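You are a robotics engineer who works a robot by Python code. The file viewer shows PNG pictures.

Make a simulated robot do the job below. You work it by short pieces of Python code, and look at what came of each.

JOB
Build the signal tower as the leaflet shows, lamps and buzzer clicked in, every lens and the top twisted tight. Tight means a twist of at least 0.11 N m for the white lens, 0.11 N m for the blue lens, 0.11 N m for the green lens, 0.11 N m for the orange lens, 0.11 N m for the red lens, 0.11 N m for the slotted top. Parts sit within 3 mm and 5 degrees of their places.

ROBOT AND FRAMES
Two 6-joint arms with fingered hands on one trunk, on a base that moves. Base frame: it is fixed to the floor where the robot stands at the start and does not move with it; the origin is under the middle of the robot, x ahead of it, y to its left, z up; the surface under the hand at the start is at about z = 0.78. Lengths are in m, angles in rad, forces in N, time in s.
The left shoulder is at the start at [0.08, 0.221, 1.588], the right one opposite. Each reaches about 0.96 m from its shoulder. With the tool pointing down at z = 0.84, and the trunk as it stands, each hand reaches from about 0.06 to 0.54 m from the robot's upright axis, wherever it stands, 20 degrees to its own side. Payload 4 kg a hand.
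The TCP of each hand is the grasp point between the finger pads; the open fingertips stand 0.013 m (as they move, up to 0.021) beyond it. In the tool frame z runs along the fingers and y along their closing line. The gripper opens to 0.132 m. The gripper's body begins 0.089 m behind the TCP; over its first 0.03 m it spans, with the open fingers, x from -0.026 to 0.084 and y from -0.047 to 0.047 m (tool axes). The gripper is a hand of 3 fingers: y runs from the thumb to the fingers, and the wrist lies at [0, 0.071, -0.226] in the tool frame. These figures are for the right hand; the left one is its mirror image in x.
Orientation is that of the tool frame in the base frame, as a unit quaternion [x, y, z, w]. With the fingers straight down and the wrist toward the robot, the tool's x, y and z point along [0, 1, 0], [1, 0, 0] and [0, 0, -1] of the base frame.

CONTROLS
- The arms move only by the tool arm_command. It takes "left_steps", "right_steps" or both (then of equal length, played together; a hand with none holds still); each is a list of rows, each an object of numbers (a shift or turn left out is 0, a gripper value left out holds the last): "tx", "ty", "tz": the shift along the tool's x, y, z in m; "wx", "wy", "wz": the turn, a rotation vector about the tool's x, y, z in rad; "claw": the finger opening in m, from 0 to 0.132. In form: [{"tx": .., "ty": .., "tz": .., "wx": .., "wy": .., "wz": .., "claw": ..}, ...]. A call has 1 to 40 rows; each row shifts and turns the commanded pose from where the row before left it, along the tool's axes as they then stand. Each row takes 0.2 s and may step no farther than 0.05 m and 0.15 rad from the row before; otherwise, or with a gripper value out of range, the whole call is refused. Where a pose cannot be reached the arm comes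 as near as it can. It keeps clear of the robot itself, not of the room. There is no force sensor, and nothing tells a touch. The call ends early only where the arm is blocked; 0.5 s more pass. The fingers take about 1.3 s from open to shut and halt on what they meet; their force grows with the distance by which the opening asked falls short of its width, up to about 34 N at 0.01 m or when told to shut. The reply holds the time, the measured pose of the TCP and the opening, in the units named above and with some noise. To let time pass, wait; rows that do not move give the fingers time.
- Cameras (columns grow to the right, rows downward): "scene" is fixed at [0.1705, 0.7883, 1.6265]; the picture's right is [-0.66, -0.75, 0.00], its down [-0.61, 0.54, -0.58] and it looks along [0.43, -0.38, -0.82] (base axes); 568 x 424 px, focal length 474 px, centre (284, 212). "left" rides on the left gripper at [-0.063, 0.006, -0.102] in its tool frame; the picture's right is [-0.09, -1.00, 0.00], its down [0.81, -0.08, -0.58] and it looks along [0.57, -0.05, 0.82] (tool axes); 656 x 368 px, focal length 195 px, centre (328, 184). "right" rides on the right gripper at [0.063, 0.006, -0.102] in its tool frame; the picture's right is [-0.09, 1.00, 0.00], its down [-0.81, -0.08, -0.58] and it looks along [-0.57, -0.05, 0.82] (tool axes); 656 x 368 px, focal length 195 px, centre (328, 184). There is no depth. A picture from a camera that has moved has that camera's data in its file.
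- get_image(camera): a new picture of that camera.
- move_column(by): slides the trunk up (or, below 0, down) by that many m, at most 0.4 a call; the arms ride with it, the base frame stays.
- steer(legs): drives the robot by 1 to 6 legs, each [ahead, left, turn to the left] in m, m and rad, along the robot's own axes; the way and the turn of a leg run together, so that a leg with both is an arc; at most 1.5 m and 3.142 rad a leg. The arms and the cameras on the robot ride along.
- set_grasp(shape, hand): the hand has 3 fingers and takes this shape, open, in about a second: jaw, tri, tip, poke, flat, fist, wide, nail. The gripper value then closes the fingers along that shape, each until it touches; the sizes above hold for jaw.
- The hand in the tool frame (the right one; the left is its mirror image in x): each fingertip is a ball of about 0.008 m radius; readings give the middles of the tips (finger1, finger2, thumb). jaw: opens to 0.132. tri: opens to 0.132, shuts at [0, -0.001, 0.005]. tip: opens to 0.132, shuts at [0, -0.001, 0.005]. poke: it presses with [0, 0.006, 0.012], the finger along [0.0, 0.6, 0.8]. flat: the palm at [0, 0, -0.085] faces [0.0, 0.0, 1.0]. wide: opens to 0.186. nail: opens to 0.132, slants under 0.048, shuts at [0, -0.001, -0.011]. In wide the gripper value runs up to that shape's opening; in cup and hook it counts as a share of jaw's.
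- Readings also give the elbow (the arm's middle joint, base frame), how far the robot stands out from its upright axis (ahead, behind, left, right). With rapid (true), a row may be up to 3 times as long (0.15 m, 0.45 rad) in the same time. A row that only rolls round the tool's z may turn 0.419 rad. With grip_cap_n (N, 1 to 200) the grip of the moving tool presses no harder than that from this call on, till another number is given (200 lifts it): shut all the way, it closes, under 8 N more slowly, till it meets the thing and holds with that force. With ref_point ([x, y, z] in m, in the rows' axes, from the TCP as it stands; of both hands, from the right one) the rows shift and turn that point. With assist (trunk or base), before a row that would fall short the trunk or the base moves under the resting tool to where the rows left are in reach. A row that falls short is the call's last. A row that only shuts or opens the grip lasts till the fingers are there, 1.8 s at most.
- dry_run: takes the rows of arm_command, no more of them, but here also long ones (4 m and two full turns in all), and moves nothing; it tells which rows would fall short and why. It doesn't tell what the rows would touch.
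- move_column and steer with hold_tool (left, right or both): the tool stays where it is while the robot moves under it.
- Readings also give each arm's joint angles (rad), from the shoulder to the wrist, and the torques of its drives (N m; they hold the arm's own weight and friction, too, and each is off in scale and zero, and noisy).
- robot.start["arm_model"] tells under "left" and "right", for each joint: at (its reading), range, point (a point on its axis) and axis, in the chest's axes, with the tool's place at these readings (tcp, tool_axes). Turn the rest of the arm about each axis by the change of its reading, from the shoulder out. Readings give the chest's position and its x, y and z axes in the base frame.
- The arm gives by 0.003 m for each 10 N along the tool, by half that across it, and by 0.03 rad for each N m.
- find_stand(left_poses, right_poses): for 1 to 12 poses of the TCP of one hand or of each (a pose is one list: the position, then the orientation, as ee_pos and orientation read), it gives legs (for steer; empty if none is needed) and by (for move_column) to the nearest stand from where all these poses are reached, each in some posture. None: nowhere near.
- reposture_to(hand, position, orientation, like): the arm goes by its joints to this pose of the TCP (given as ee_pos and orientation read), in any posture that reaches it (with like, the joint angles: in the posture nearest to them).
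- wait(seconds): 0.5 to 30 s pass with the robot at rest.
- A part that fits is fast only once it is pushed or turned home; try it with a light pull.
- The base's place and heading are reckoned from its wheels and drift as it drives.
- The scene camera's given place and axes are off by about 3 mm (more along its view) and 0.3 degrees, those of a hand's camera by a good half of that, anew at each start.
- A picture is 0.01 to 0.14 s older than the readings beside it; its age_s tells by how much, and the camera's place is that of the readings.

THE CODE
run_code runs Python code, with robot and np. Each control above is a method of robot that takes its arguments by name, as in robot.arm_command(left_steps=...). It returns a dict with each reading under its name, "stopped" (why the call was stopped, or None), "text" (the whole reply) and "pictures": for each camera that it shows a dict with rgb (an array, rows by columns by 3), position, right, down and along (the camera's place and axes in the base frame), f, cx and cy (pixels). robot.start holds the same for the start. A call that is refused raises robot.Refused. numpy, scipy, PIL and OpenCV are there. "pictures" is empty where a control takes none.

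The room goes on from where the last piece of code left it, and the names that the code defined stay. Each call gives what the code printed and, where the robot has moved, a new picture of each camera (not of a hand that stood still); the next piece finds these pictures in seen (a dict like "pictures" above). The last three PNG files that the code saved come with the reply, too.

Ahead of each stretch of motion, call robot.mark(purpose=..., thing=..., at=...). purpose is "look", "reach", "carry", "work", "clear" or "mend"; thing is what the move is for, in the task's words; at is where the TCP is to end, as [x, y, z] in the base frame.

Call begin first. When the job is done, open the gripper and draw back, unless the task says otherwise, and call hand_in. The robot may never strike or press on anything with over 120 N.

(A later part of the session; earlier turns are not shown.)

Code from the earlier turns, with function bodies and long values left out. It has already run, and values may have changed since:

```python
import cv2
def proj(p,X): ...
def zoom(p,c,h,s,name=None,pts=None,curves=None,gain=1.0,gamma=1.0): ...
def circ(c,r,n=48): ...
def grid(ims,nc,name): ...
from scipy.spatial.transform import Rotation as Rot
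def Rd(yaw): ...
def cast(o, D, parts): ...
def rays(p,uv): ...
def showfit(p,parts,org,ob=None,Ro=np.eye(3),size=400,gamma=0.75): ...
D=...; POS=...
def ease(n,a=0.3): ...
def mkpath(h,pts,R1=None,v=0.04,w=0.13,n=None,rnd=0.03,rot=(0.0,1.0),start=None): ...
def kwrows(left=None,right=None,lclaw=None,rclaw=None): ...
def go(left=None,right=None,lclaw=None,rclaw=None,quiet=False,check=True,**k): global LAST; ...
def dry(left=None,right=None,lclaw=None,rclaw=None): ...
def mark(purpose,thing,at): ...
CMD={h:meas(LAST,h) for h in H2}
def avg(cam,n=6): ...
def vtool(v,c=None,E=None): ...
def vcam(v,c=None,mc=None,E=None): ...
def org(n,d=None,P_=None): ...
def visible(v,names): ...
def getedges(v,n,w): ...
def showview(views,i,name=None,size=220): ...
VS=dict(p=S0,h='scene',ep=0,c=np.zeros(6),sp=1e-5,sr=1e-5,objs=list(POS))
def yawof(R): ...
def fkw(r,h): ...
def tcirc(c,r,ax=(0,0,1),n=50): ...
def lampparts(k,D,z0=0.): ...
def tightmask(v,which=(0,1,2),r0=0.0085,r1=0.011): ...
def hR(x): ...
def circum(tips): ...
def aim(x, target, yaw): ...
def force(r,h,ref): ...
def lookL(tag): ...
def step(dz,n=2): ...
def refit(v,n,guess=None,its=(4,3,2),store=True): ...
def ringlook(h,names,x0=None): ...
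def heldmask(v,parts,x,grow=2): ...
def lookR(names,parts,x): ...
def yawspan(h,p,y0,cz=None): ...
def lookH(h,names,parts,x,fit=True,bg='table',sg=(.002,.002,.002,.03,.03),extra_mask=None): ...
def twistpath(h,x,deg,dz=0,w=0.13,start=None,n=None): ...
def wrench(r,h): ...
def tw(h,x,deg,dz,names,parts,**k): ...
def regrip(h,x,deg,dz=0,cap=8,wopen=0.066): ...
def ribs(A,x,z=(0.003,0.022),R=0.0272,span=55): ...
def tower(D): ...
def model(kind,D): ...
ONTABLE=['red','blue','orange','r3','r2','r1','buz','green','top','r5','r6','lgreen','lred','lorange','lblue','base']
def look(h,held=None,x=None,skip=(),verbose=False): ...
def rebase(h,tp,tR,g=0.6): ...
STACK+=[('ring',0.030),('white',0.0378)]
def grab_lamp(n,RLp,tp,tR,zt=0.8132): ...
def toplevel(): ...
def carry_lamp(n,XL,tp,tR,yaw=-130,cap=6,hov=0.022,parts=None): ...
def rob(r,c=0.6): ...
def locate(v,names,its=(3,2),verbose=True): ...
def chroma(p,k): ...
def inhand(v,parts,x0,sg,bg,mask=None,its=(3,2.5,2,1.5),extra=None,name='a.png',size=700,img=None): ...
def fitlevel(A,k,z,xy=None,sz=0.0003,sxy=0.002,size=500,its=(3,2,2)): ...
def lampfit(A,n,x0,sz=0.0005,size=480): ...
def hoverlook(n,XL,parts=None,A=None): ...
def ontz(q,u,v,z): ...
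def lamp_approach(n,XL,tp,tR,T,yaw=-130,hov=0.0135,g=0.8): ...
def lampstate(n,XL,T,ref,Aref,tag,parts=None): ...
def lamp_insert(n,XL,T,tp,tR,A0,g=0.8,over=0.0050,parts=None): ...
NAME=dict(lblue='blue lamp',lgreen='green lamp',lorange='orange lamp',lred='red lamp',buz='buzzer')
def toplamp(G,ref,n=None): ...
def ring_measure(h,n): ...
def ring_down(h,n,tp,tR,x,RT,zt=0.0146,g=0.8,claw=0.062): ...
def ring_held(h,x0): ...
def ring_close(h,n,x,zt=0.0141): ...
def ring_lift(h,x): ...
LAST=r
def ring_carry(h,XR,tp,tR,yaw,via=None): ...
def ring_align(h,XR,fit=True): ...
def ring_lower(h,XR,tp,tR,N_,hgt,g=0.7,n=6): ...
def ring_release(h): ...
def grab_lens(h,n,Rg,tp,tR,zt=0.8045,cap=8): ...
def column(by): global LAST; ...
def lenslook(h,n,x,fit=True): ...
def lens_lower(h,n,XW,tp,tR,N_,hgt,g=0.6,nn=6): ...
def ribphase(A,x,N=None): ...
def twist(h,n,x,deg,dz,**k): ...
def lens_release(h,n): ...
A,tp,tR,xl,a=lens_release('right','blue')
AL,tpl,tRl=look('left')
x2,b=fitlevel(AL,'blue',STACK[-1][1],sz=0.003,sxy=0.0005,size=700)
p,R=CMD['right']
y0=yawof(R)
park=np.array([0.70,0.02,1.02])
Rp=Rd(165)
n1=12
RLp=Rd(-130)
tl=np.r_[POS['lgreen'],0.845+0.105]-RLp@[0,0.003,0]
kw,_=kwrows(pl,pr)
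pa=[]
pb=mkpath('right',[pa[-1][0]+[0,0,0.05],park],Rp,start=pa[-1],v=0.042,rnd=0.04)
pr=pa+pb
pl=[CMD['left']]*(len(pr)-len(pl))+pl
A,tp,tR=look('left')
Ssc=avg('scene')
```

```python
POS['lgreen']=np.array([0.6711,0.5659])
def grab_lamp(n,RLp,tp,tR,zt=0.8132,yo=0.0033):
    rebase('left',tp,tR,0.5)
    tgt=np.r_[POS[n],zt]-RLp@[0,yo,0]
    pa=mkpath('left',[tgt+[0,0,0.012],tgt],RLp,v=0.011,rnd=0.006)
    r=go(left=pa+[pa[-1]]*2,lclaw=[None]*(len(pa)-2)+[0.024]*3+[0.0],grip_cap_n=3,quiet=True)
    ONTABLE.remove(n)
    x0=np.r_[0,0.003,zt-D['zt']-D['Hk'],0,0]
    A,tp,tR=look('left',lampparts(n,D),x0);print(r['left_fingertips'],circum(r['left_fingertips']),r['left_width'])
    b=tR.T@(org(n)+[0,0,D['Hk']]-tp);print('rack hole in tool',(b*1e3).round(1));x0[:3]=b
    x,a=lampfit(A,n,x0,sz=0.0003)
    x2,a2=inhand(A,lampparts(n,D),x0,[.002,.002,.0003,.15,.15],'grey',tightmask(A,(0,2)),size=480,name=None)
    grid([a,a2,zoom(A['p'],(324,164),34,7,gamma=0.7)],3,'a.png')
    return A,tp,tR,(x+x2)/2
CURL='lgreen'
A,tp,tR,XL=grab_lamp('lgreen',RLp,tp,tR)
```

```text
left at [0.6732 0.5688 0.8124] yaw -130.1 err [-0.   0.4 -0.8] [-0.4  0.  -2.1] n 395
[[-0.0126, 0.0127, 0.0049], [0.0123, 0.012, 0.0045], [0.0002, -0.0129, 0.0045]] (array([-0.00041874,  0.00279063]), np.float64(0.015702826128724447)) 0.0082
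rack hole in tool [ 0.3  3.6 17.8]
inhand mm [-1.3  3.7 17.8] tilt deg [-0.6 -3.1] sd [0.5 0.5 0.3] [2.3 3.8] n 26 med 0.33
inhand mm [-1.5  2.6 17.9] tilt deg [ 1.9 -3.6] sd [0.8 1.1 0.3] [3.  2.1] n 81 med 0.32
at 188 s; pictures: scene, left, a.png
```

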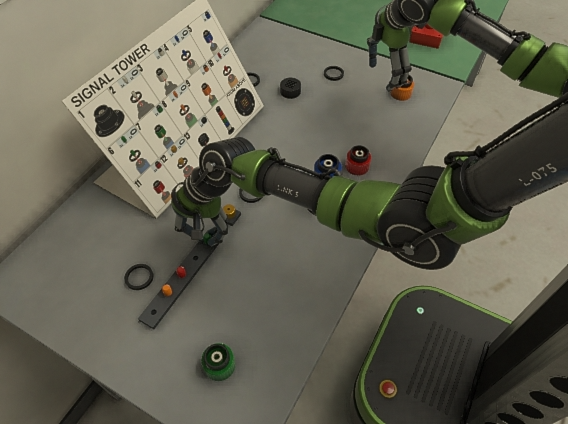

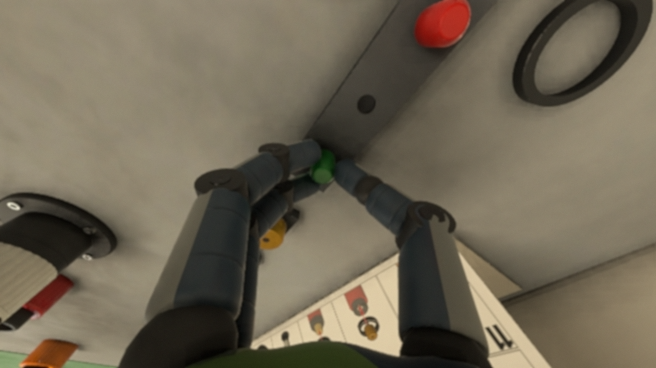

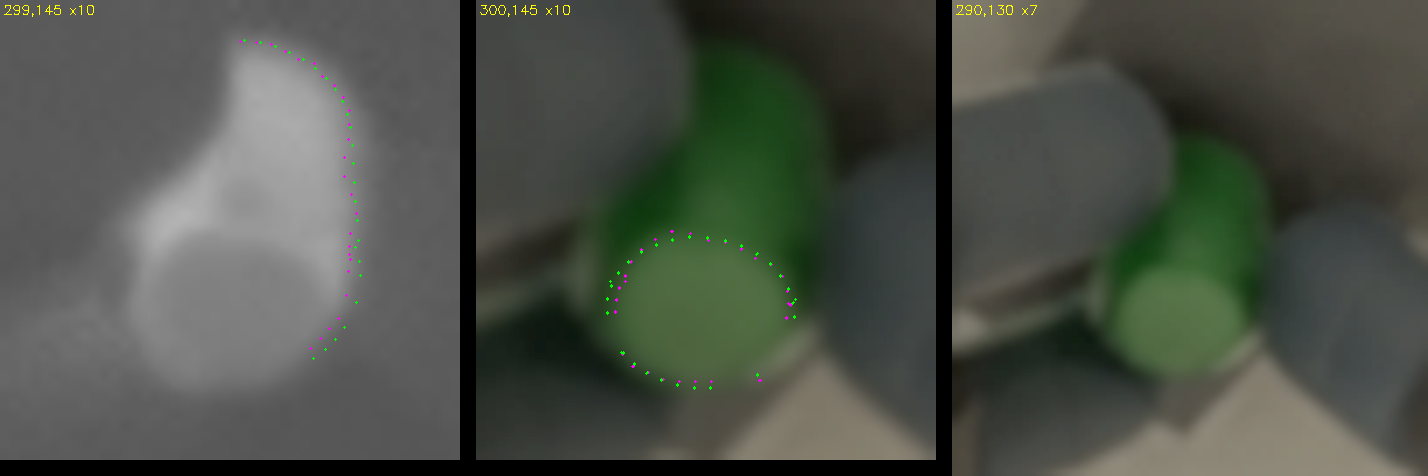

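```python
D['Hk']=0.0139;D['Hp']=0.0172;LL=D['Hp']+D['Hc']
STACK[:]=[(k,z-0.0005) if k[0]=='l' else (k,z) for k,z in STACK]
def lampfit2(A,n,x0):
    x,a=lampfit(A,n,x0,sz=0.0003);cc,_=circum(A['tips'])
    ex=lambda x:((x[:3]+hR(x)[:,2]*(x[2]-0.0045))[:2]-cc)/[0.0007,0.0004]
    x2,a2=inhand(A,lampparts(n,D),x0,[.002,.002,.0003,.15,.15],'grey',tightmask(A,(0,2)),size=480,name=None,extra=ex)
    return (x+x2)/2,a,a2
def hoverlook(n,XL,parts=None,A=None):
    k,z=toplevel();parts=parts or lampparts(n,D)
    A,tp,tR=look('left',parts,XL);print(LAST['left_fingertips'],circum(LAST['left_fingertips']))
    x,a,a2=lampfit2(A,n,XL)
    xl,b=fitlevel(A,k,z,sz=0.0001,size=480)
    T=np.r_[xl[:2],xl[2]+D['Hl']+D['Hs']];q=vcam(A)
    print('lamp bottom off socket',((tp+tR@x[:3]-T)*1e3).round(1),(tR@hR(x))[:,2].round(3),'| by given',((tp+tR@XL[:3]-T)*1e3).round(1),(tR@hR(XL))[:,2].round(3))
    ax=(tR@hR(x))[:,2];bt=tp+tR@x[:3]
    cv=[circ(T,.0047),circ(T,.009),tcirc(bt+ax*LL,.0053,ax,24),tcirc(bt,.008,ax,30)]
    grid([a,a2,zoom(q,(325,158),34,9,curves=cv,gamma=0.7)],3,'a.png')
    return A,tp,tR,x,T
XL=np.r_[-0.0004,0.0031,0.0188,0,0]
mark('carry','green lamp',np.r_[POS['base'],0.926])
A,tp,tR,XL2,T=carry_lamp('lgreen',XL,tp,tR,hov=0.019)
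```

```text
left at [0.5935 0.3089 0.9462] yaw -130.1 err [0.5 0.5 1.2] [ 1.9 -0.3 -1.5] n 494
[[-0.0119, 0.012, 0.0047], [0.0122, 0.01, 0.0044], [0.0002, -0.0129, 0.0045]] (array([-0.00058801,  0.00210703]), np.float64(0.015027707942651845))
inhand mm [ 0.4  1.  18.9] tilt deg [4.8 6.8] sd [0.5 0.6 0.3] [2.8 2.8] n 20 med 0.59
inhand mm [ 0.4  1.6 18.8] tilt deg [3.7 1.7] sd [0.5 0.8 0.3] [2.2 1.4] n 55 med 0.31
level blue off [ 0.2 -0.3] z 861.3 n 99 med 0.28
lamp bottom off socket [ 2.2  1.8 20.2] [-0.104 -0.01   0.994] | by given [ 0.4  0.9 20.2] [-0.    -0.002  1.   ]
at 192 s; pictures: scene, left, a.png
```

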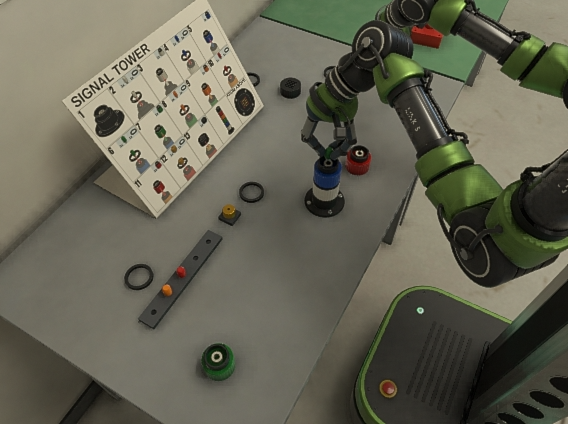

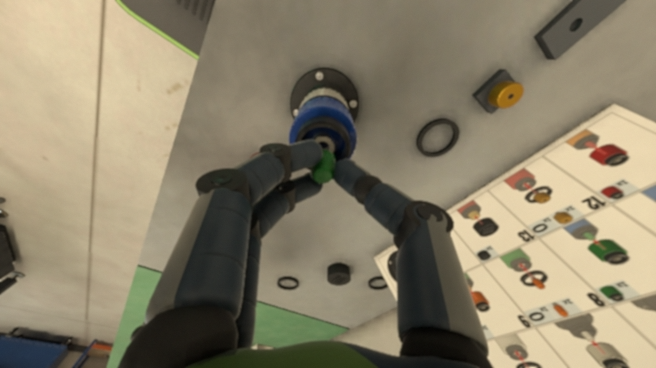

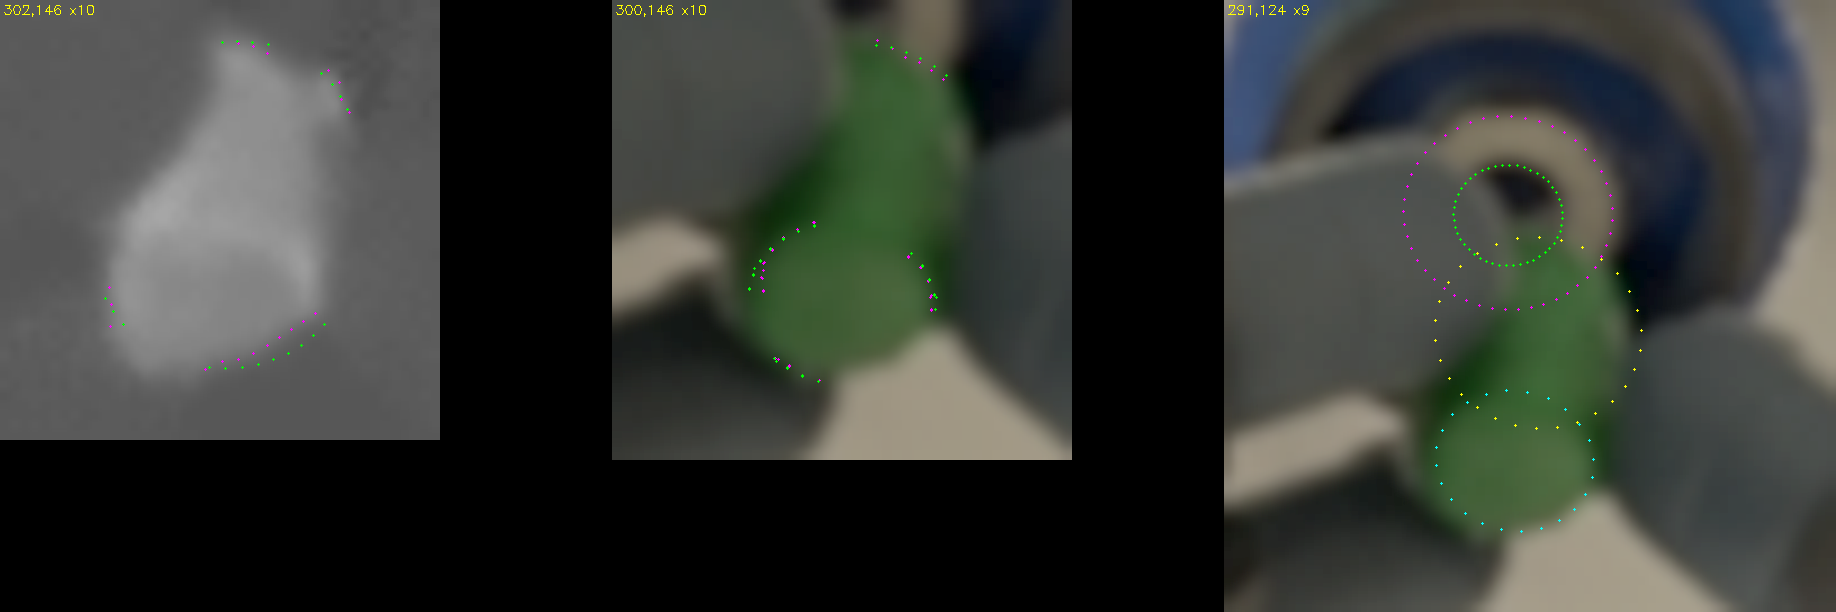

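```python
XL=np.r_[-0.0003,0.0022,0.0186,np.radians(1.5),np.radians(0.5)]
A,tp,tR,XL2,T=lamp_approach('lgreen',XL,tp,tR,T,hov=0.012,g=0.7)
```

```text
left at [0.5933 0.3063 0.937 ] yaw -130.1 err [ 0.3 -1.4 -0.7] [-1.8 -4.8 -1.4] n 504
[[-0.0119, 0.012, 0.0047], [0.0122, 0.01, 0.0044], [0.0002, -0.0129, 0.0045]] (array([-0.00058801,  0.00210703]), np.float64(0.015027707942651845))
inhand mm [-1.   4.2 18.7] tilt deg [-7.3  1. ] sd [0.8 0.5 0.3] [2.6 3.9] n 23 med 0.47
inhand mm [ 0.   0.7 18.6] tilt deg [5.9 0.7] sd [0.6 0.8 0.3] [2.2 1.5] n 63 med 0.26
level blue off [ 0.  -0.3] z 861.3 n 97 med 0.26
lamp bottom off socket [ 0.2 -1.5 11.2] [0.015 0.035 0.999] | by given [ 0.5 -1.4 11.3] [-0.005  0.002  1.   ]
at 193 s; pictures: scene, left, a.png
```

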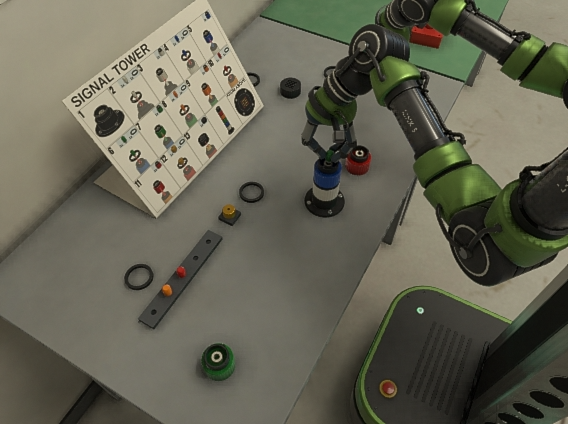

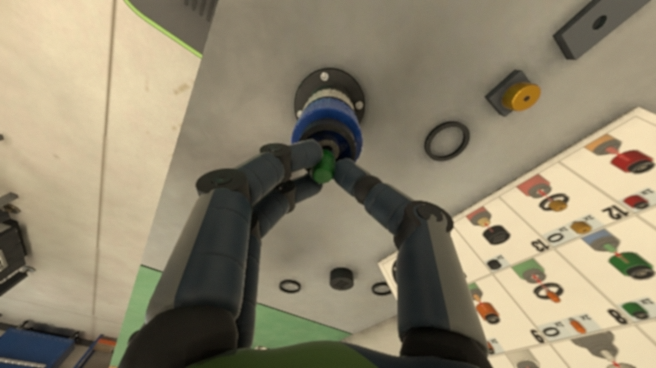

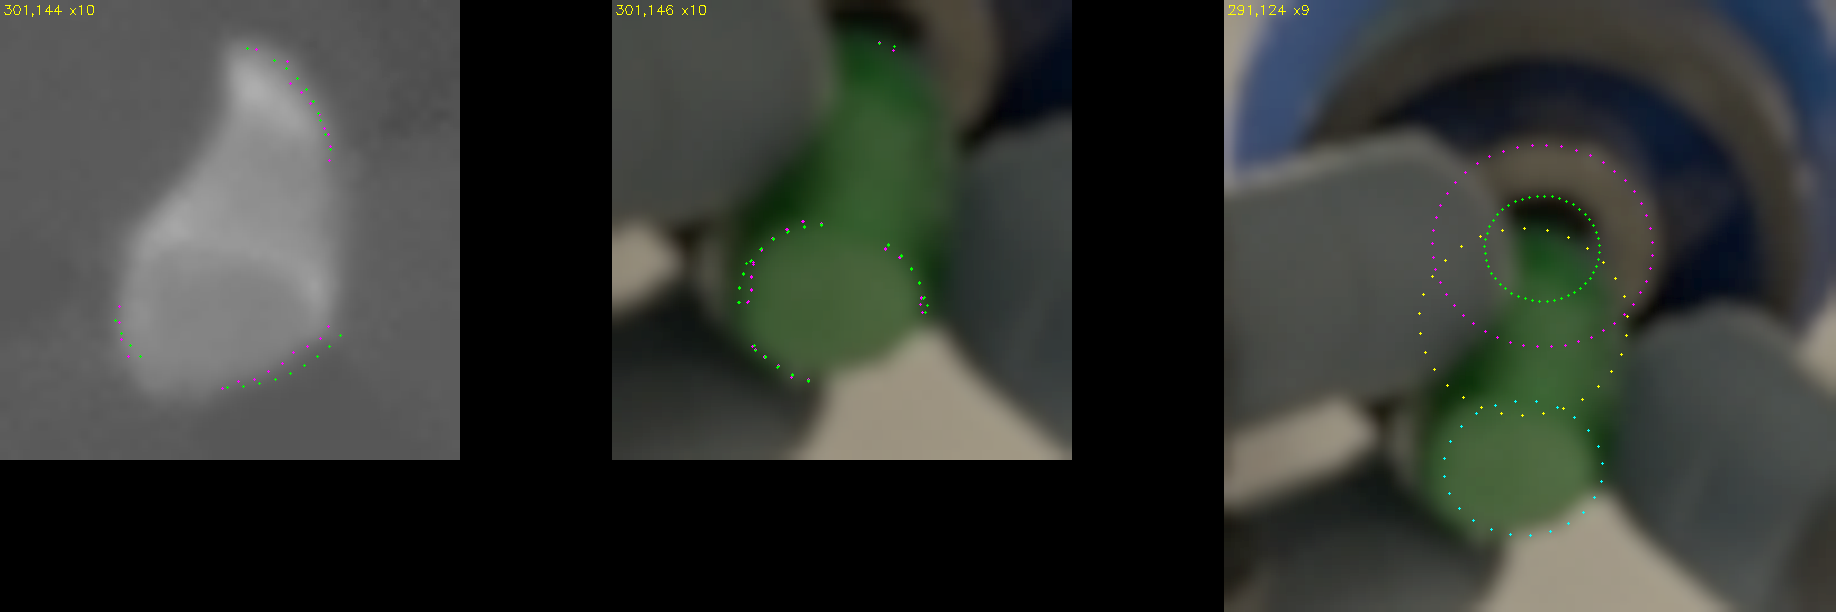

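```python
def lamp_insert(n,XL,T,tp,tR,A0,g=0.8,over=0.0048,parts=None,stem=0.0105):
    ref=LAST;off=tp+tR@XL[:3]-T;p,R=CMD['left'];d=np.r_[-off[:2]*g,0]
    mark('work',NAME[n],p+d-[0,0,off[2]])
    pa=[(p+d*0.6,R),(p+d-[0,0,0.0005],R)];pa+=mkpath('left',[p+d-[0,0,off[2]-0.004]],n=4,start=pa[-1])
    go(left=pa,quiet=True)
    A,o,F=lampstate(n,XL,T,ref,A0,'in',parts);tp,tR=vtool(A);h=(tp+tR@XL[:3]-T)[2]
    if o[2]>6.8 or F<-3.5: print('NOT IN');return [A],ref
    p,R=CMD['left']
    go(left=mkpath('left',[p-[0,0,h+over]],n=5),quiet=True)
    B,o,F=lampstate(n,XL,T,ref,A0,'pressed',parts)
    if o[2]>2.6 or F>-6: print('CHECK');return [A,B],ref
    zp=vtool(B)[0][2];p,R=CMD['left'];e0=vtool(A)[0][2]-(p[2]+h+over)
    go(left=mkpath('left',[np.r_[p[:2],zp+0.0025-e0]],n=4),quiet=True)
    C,o,F=lampstate(n,XL,T,ref,A0,'pull',parts);print('free err',round(e0*1e3,1))
    return [A,B,C],ref
A0=A
As,ref=lamp_insert('lgreen',XL,T,tp,tR,A0)
grid([zoom(a['p'],(324,160),36,6,gamma=0.6) for a in As],3,'a.png')
```

```text
left at [0.5928 0.3076 0.9299] yaw -130.0 err [ 0.3 -1.2 -0.6] [-2.  -3.5 -0.8] n 490
in bottom off [-0.  -0.1  4.5] shift [0.33 0.4 ] F -0.6
left at [0.5926 0.3079 0.9255] yaw -130.2 err [ 0.1 -0.9  4. ] [-4.9 -6.9 -3.4] n 497
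pressed bottom off [-0.1  0.1  1.6] shift [0.95 1.98] F -8.2
left at [0.5927 0.3079 0.9261] yaw -130.1 err [ 0.2 -0.8 -2.4] [-2.5 -1.9 -2.1] n 493
pull bottom off [-0.1  0.2  2. ] shift [0.49 1.68] F 1.1
free err -0.6
at 197 s; pictures: scene, left, a.png
```

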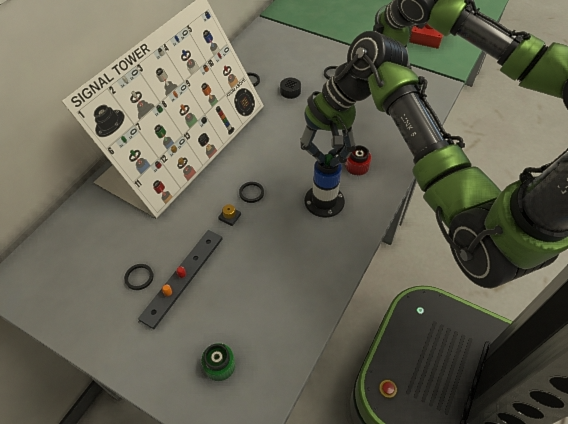

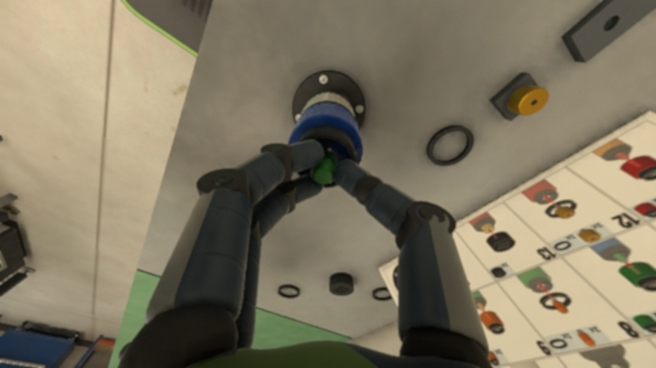

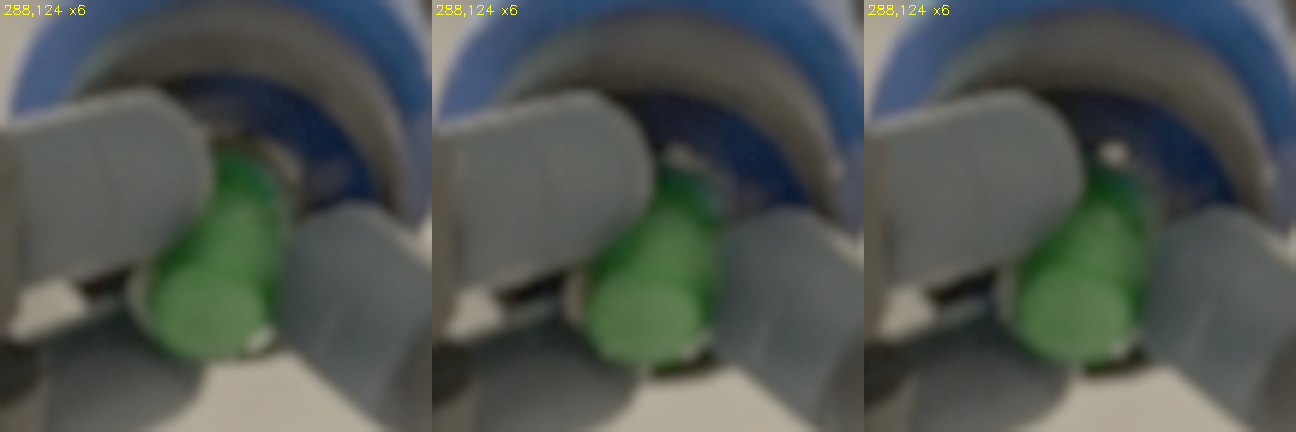

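```python
def lamp_release(n,T):
    p,R=CMD['left'];mark('clear',NAME[n],p+[0,0,0.04])
    go(left=[(p-[0,0,0.002],R)]*2,lclaw=[None,0.032 if n!='buz' else 0.044],quiet=True)
    STACK.append((n,T[2]-D['zt']))
lamp_release('lgreen',T)
RT=Rd(-158)@Rot.from_rotvec([np.radians(-0.7),0,0]).as_matrix()
p=CMD['left'][0];tl=np.r_[POS['r2'],0.815]
pl=mkpath('left',[p+[0,0,0.035],np.r_[tl[:2],p[2]+0.02],tl],RT,v=0.04,rnd=0.05,rot=(0.1,0.8))
mark('reach','ring',tl-[0,0,0.018])
go(left=pl,lclaw=[None]*3+[0.066]*(len(pl)-3),grip_cap_n=8,quiet=True)
A,tp,tR,x=ring_measure('left','r2')
Ssc=avg('scene');VS2=dict(VS,p=Ssc);qs=vcam(VS2);cv=[circ(T,.008),circ(T+[0,0,D['Hp']],.008),circ(T+[0,0,LL],.0056)]
zoom(qs,proj(qs,T),20,15,'b.png',curves=cv,gamma=0.7);
```

```text
left at [0.7173 0.4127 0.8131] yaw -157.9 err [ 0.1 -0.5 -1.9] [1.2 2.  2.5] n 284
inhand mm [-1.  -0.9 32.4] tilt deg [0.8 0.1] sd [0.2 0.1 0.4] [0.1 0.1] n 110 med 0.24
tips [[-0.0123, 0.0407, 0.0058], [0.0122, 0.0412, 0.0055], [0.0003, -0.0428, 0.0044]] w 0.0656
at 202 s; pictures: scene, left, a.png, b.png
```

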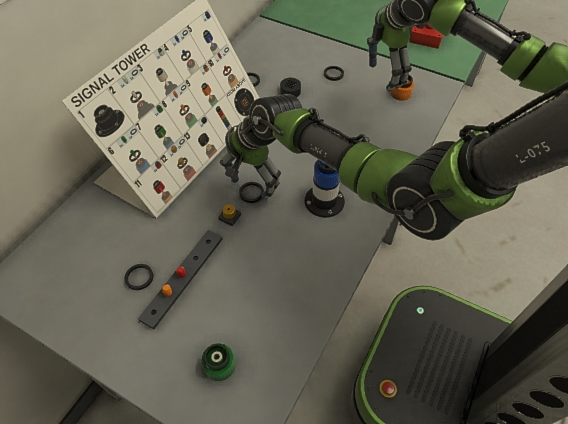

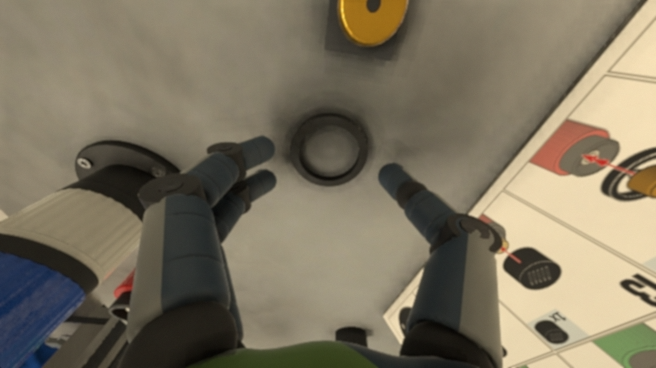

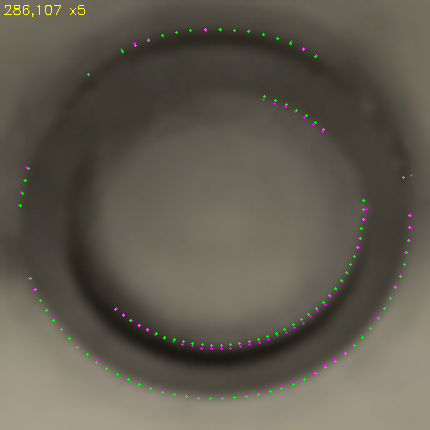

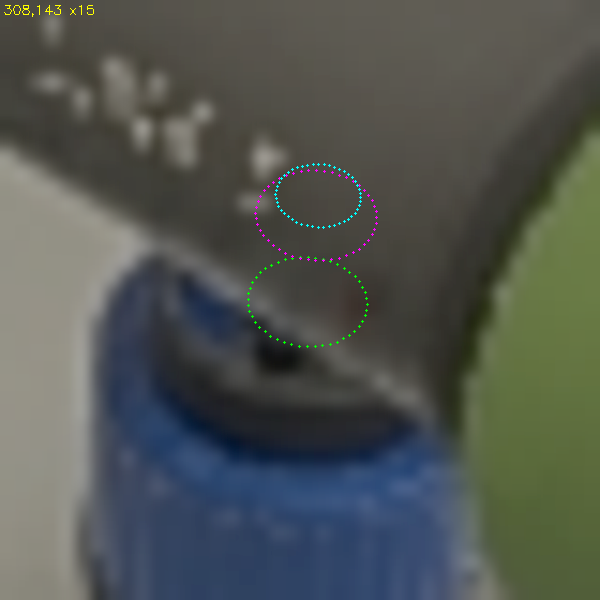

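```python
def ring_hook(h,n,tp,tR,x,RT,z0=0.7982,g=0.6):
    ring=tp+tR@x[:3];rebase(h,tp,tR,g)
    tgt=np.r_[(ring-RT@[0,-0.0003,0.018])[:2],z0]
    pa=mkpath(h,[tgt+[0,0,0.006],tgt],RT,n=4,rnd=0.004,rot=(0,0.7))
    go(**{h:pa+[pa[-1]]*2,h[0]+'claw':[None,None,0.058,0.058,0.058,0.0]},grip_cap_n=5,quiet=True)
    if n in ONTABLE:ONTABLE.remove(n)
    return ring_held(h,np.r_[0,0,z0-D['zt'],x[3:]])
def ring_rise(h,x,tp,z1=0.8025,extra=0.006):
    p,R=CMD[h];d=z1-tp[2]+0.0005;n=max(1,int(round(d/0.00055)))
    zs_=[d*(i+1)/n for i in range(n)]+[d+0.001,d+0.0025,d+extra]
    go(**{h:[(p+[0,0,z],R) for z in zs_]},quiet=True)
    return ring_held(h,np.r_[x[:2],0.0205,x[3:]])
A,tp,tR,x,a=ring_hook('left','r2',tp,tR,x,RT)
if LAST['left_width']>0.034:
    mark('carry','ring',np.r_[POS['base'],0.92])
    A,tp,tR,XR,b=ring_rise('left',x,tp);grid([a,b],2,'a.png')
```

```text
left at [0.7187 0.4137 0.7999] yaw -157.8 err [ 1.5 -0.2  1.7] [1.6 0.2 3.2] n 179
inhand mm [-0.1  0.8 20.9] tilt deg [1.3 3. ] sd [0.5 0.2 1.1] [1.5 1.7] n 84 med 0.26
tips [[-0.0118, 0.029, 0.0044], [0.0126, 0.0291, 0.0059], [0.0, -0.0265, 0.0033]] w 0.0413 (array([0.00050835, 0.0026125 ]), np.float64(0.02911693409123917)) ring z above table -0.6
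left at [0.7175 0.4141 0.8074] yaw -157.8 err [0.3 0.2 0.1] [2.  1.1 2.8] n 183
inhand mm [ 0.  -0.6 21.6] tilt deg [0.2 2.1] sd [0.5 0.2 1. ] [1.1 1.5] n 92 med 0.32
tips [[-0.0122, 0.0267, 0.0048], [0.0118, 0.0268, 0.0051], [0.0006, -0.0266, 0.0032]] w 0.0388 (array([-0.00009446,  0.00142019]), np.float64(0.028028790680767454)) ring z above table 6.2
at 206 s; pictures: scene, left, a.png
```

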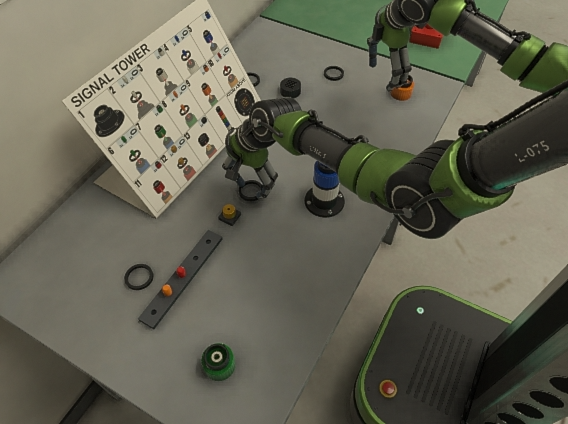

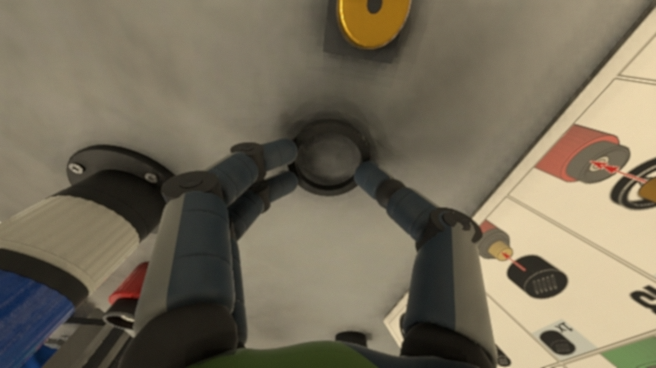

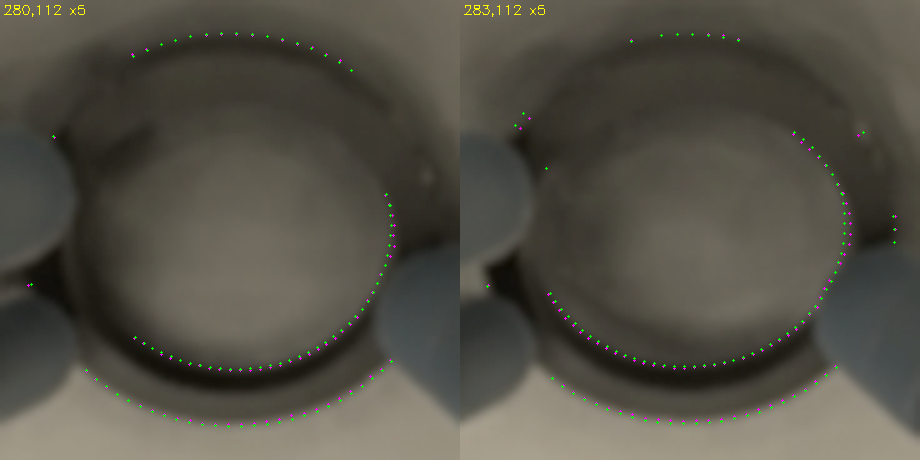

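```python
XR=np.r_[0,-0.0006,0.021,np.radians(0.5),0]
A,tp,tR,N_=ring_carry('left',XR,tp,tR,-158)
def towermask(A,grow=3):
    q=vcam(A);H,W=q['rgb'].shape[:2];u,w=np.meshgrid(np.arange(220,440)+.5,np.arange(40,260)+.5)
    hit=cast(q['position']-org('base'),rays(q,np.c_[u.ravel(),w.ravel()]),tower(D))[1]>=0
    m=np.zeros((H,W),np.uint8);m[40:260,220:440]=hit.reshape(220,220);return cv2.dilate(m,np.ones((2*grow+1,)*2,np.uint8))>0
x2,a=inhand(A,model('ring',D),XR,[.002,.002,.0007,.02,.02],'table',tightmask(A)|towermask(A),size=600,name='b.png')
```

```text
left at [0.5897 0.3056 0.9563] yaw -157.9 err [-0.6 -0.5  0.6] [-0.   0.7  2.6] n 306
level blue off [ 0.1 -0.1] z 861.3 n 76 med 0.26
ring off neck top [-0.7 -0.4 25.3] [0.001 0.    1.   ] w 0.0388
inhand mm [ 0.2 -0.6 20.8] tilt deg [0.1 0.2] sd [0.5 0.2 0.6] [0.9 1. ] n 74 med 0.32
at 210 s; pictures: scene, left, a.png, b.png
```

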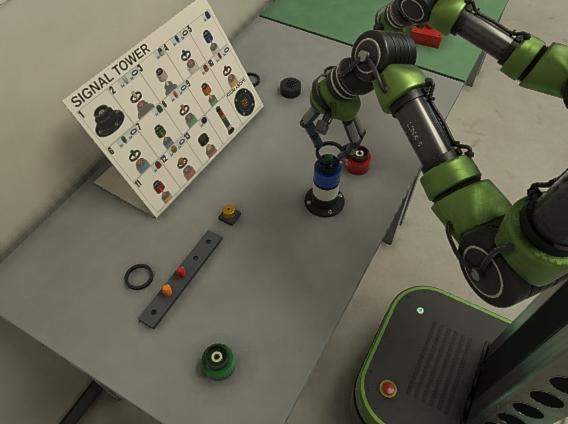

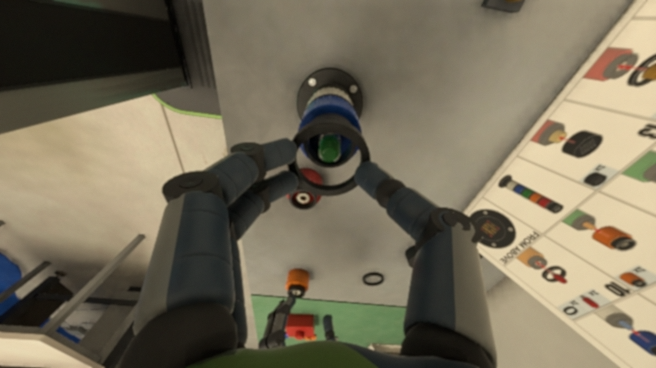

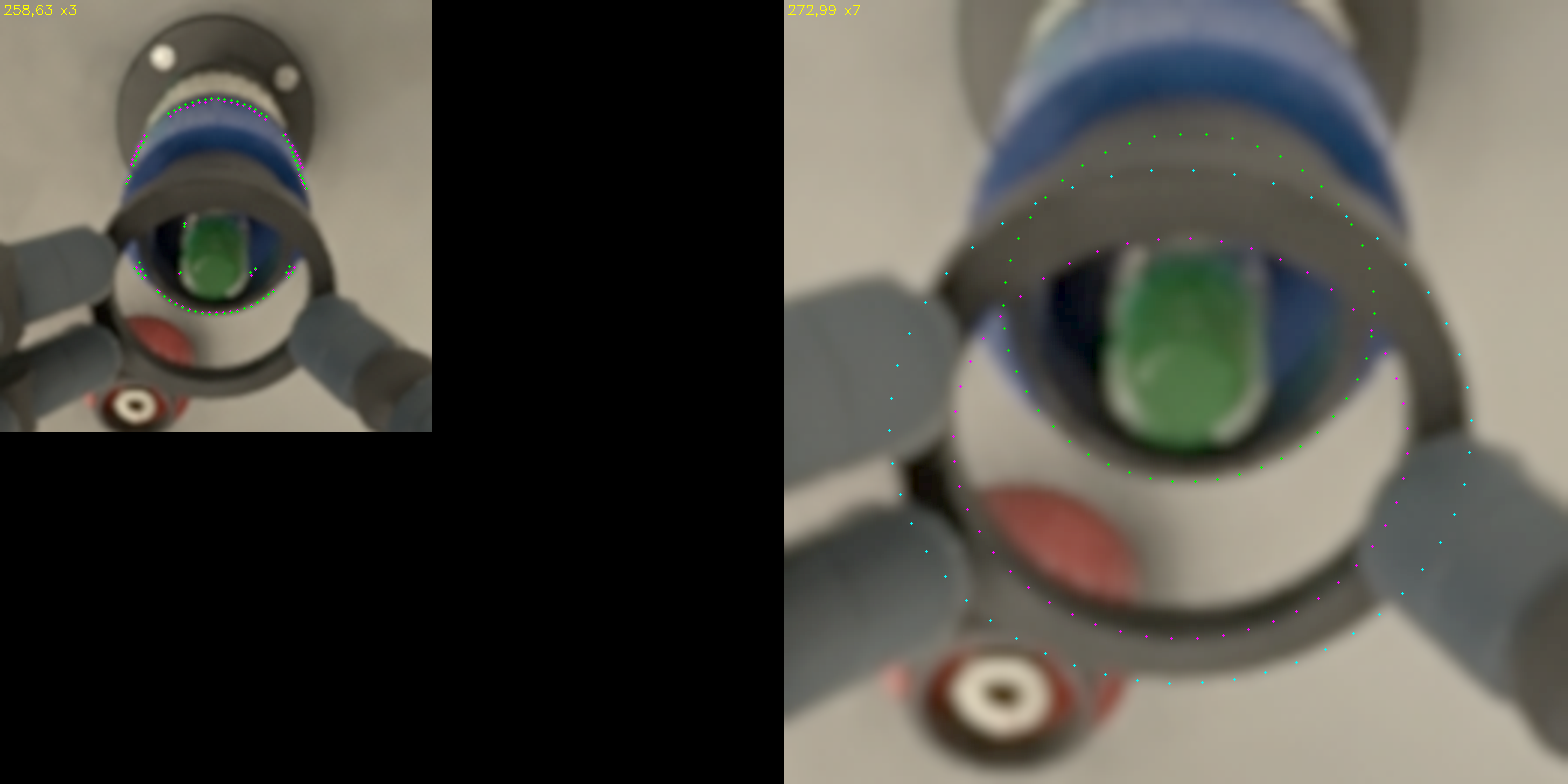

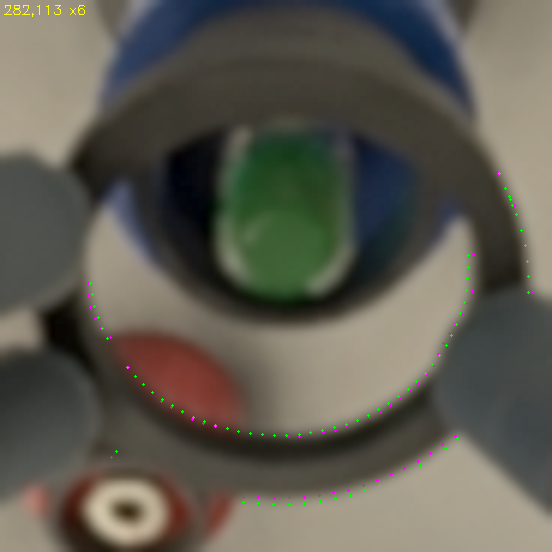

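```python
XR=(XR+x2)/2
A,tp,tR,N_=ring_lower('left',XR,tp,tR,N_,0.003,g=0.5);REF=LAST
if np.linalg.norm((tp+tR@XR[:3]-N_)[:2])<0.0016:
    A,tp,tR,N_=ring_lower('left',XR,tp,tR,N_,-0.0095,n=6);print(force(LAST,'left',REF))
```

```text
left at [0.5895 0.3052 0.9329] yaw -157.9 err [-1.2 -1.  -0.4] [-0.5  1.2  1.8] n 408
level blue off [ 0.  -0.3] z 861.3 n 44 med 0.21
ring off neck top [-0.9 -0.7  2. ] [0.004 0.003 1.   ] w 0.0388
left at [0.5905 0.3057 0.9213] yaw -157.9 err [-0.8 -1.  -0.5] [0.7 0.1 1.9] n 395
level blue off [ 0.1 -0.1] z 861.3 n 39 med 0.22
ring off neck top [ 0.1 -0.3 -9.6] [0.002 0.002 1.   ] w 0.0388
(array([-0.03,  0.43, -0.43,  0.18,  0.04,  0.03]), np.float64(-0.6))
at 213 s; pictures: scene, left, a.png
```

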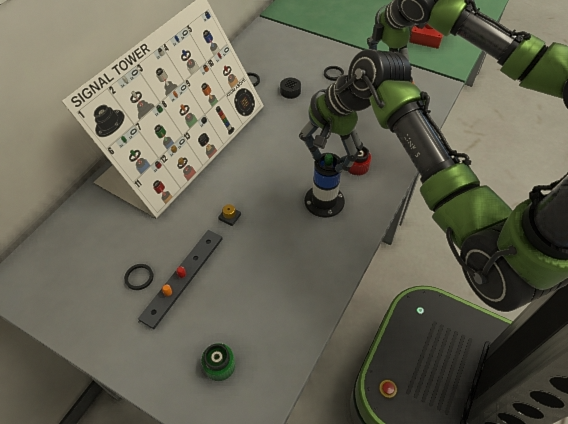

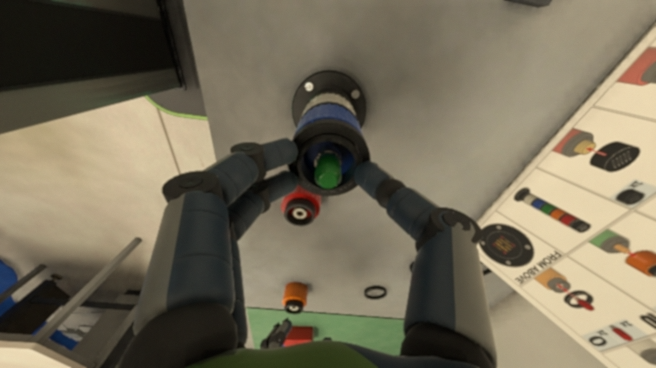

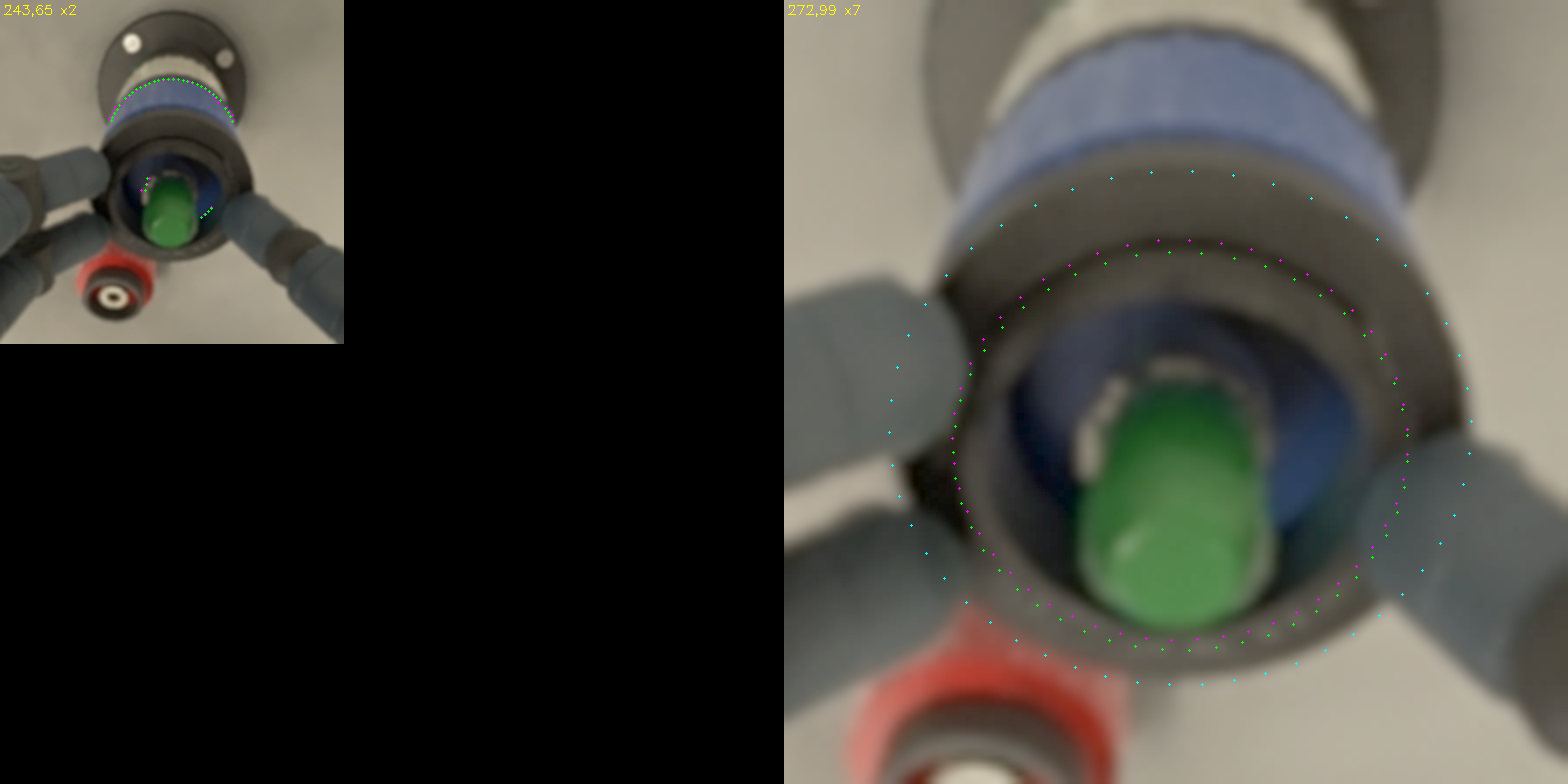

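```python
mark('clear','ring',CMD['left'][0]+[0,0,0.04])
A,tp,tR,a=ring_release('left')
rebase('left',tp,tR,0.5);p=CMD['left'][0]
RLl=Rd(-100);tl=np.r_[POS['green'],0.858]
mark('reach','green lens',tl-[0,0,0.053])
go(left=mkpath('left',[p+[0,0,0.05],tl+[0,0,0.06],tl],RLl,v=0.045,rnd=0.05,rot=(0.08,0.95)),lclaw=0.08,quiet=True)
A,tp,tR=look('left');refit(A,'green',store=False)
grid([a,showfit(vcam(A),model('green',D),org('green'),size=660)],2,'a.png')
```

```text
left at [0.5903 0.3058 0.9214] yaw -157.9 err [-1.  -1.  -0.4] [1.1 0.  1.9] n 525
left at [0.4519 0.7006 0.8574] yaw -100.3 err [-0.7 -1.8 -0.6] [-6.2 -0.2 -5.8] n 531
green [0.4526 0.7024] moved mm [-0.  0.] 192 0.32
at 217 s; pictures: scene, left, a.png
```

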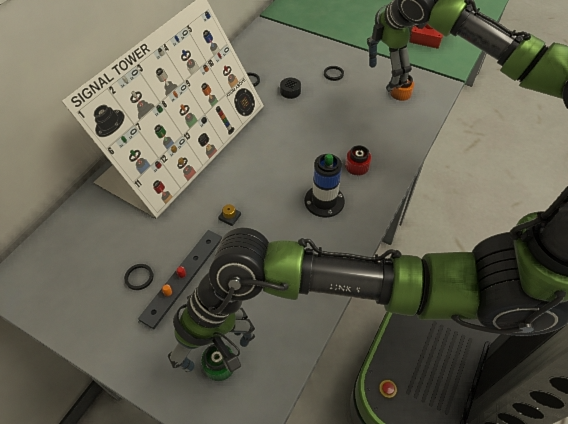

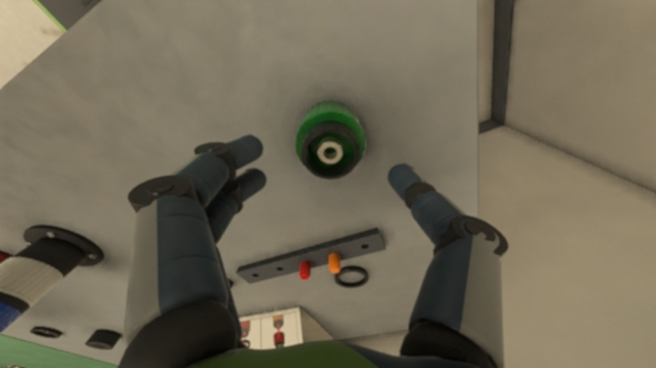

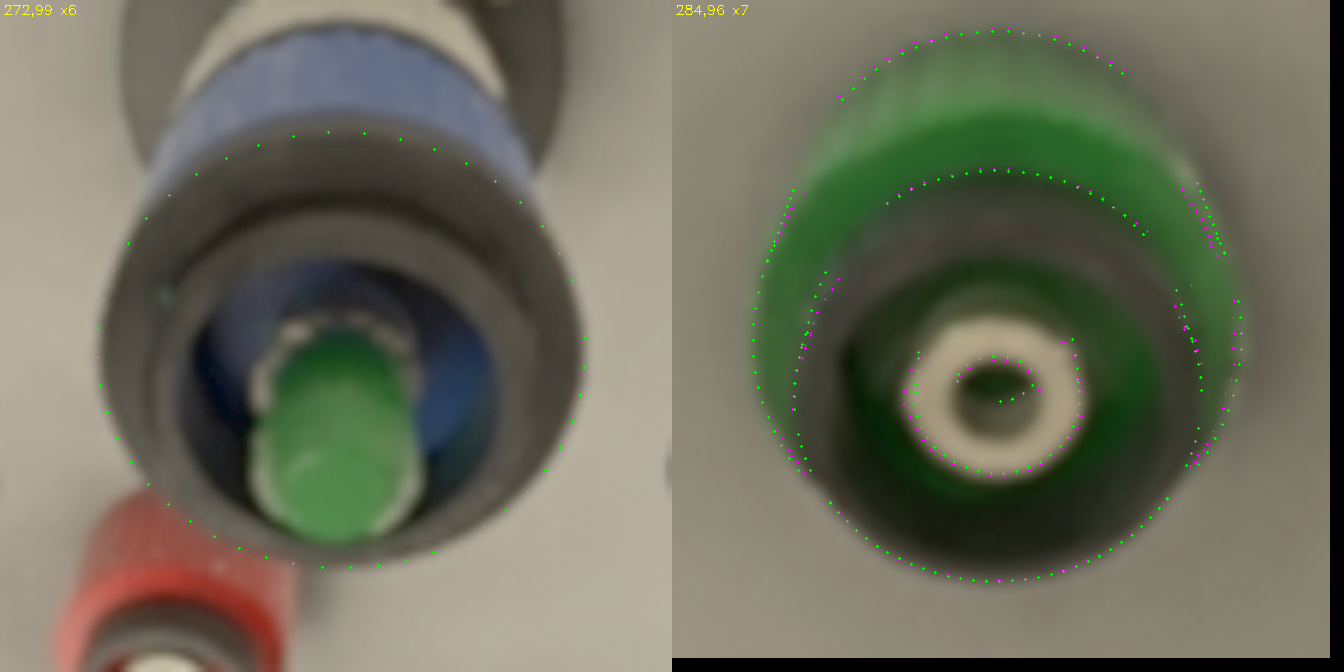

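```python
def lens_carry(h,n,XW,yaw,side=None):
    k,z=toplevel();zl=D['zt']+z+D['Hl']+D['Hs']+(LL if n!='top' else D['Hz'])
    p=CMD[h][0];p1,R1=aim(XW,np.r_[POS['base'],zl+0.007],yaw)
    pa=mkpath(h,[np.r_[(p*0.6+p1*0.4)[:2],p1[2]+0.02],p1+[0,0,0.014],p1],R1,v=0.036,rnd=0.05)
    go(**{h:pa},quiet=True)
    return lenslook(h,n,XW)
A,tp,tR,XW=grab_lens('left','green',RLl,tp,tR,zt=0.806)
rebase('left',tp,tR,0.5)
mark('carry','green lens',np.r_[POS['base'],0.934])
column(0.104)
XW[4]=XW[4]*0.3
A,tp,tR,XW2,N_=lens_carry('left','green',XW,-76)
```

```text
left at [0.453  0.7035 0.8055] yaw -99.8 err [ 0.4  0.8 -0.5] [-1.5 -4.4  3.7] n 255
[[-0.0124, 0.0334, 0.0059], [0.0125, 0.0325, 0.0043], [-0.0001, -0.031, 0.0042]] 0.0488
inhand mm [-0.7  1.5 24.9] tilt deg [ 0.5 -0.5] sd [0.2 0.3 0.2] [0.5 0.3] n 154 med 0.17
column [0.1662, 0.1577, 1.5865] [-0.839, 0.001] None
left pos [0.4535 0.7037 0.9072] err mm [ 0.7  0.6 -2.6] rot mrad [ 0.4 -1.8  2.4] w 0.0487 tq [-1.13, 9.17, -0.08, 6.91, -0.34, 0.41, -0.01]
right pos [0.6987 0.0208 1.0197] err mm [-1.3  0.8  0.7] rot mrad [-6.  -2.1 -4.8] w 0.0711 tq [0.81, 8.14, -0.76, 9.22, -0.36, 0.71, 0.13]
left at [0.591  0.3065 0.9589] yaw -76.2 err [ 0.1 -1.5 -1.3] [ 1.3 -4.5 -3.4] n 490
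inhand mm [ 0.2  1.1 25.4] tilt deg [0.1 1. ] sd [0.4 0.2 0.2] [0.3 0.5] n 148 med 0.17
lens off neck top [ 1.  -0.9 23.5] [-0.025 -0.     1.   ] z 933.5 tq [-0.2, 13.41, -0.11, 6.53, -0.44, -0.17, -0.13]
at 226 s; pictures: scene, right, left, a.png
```

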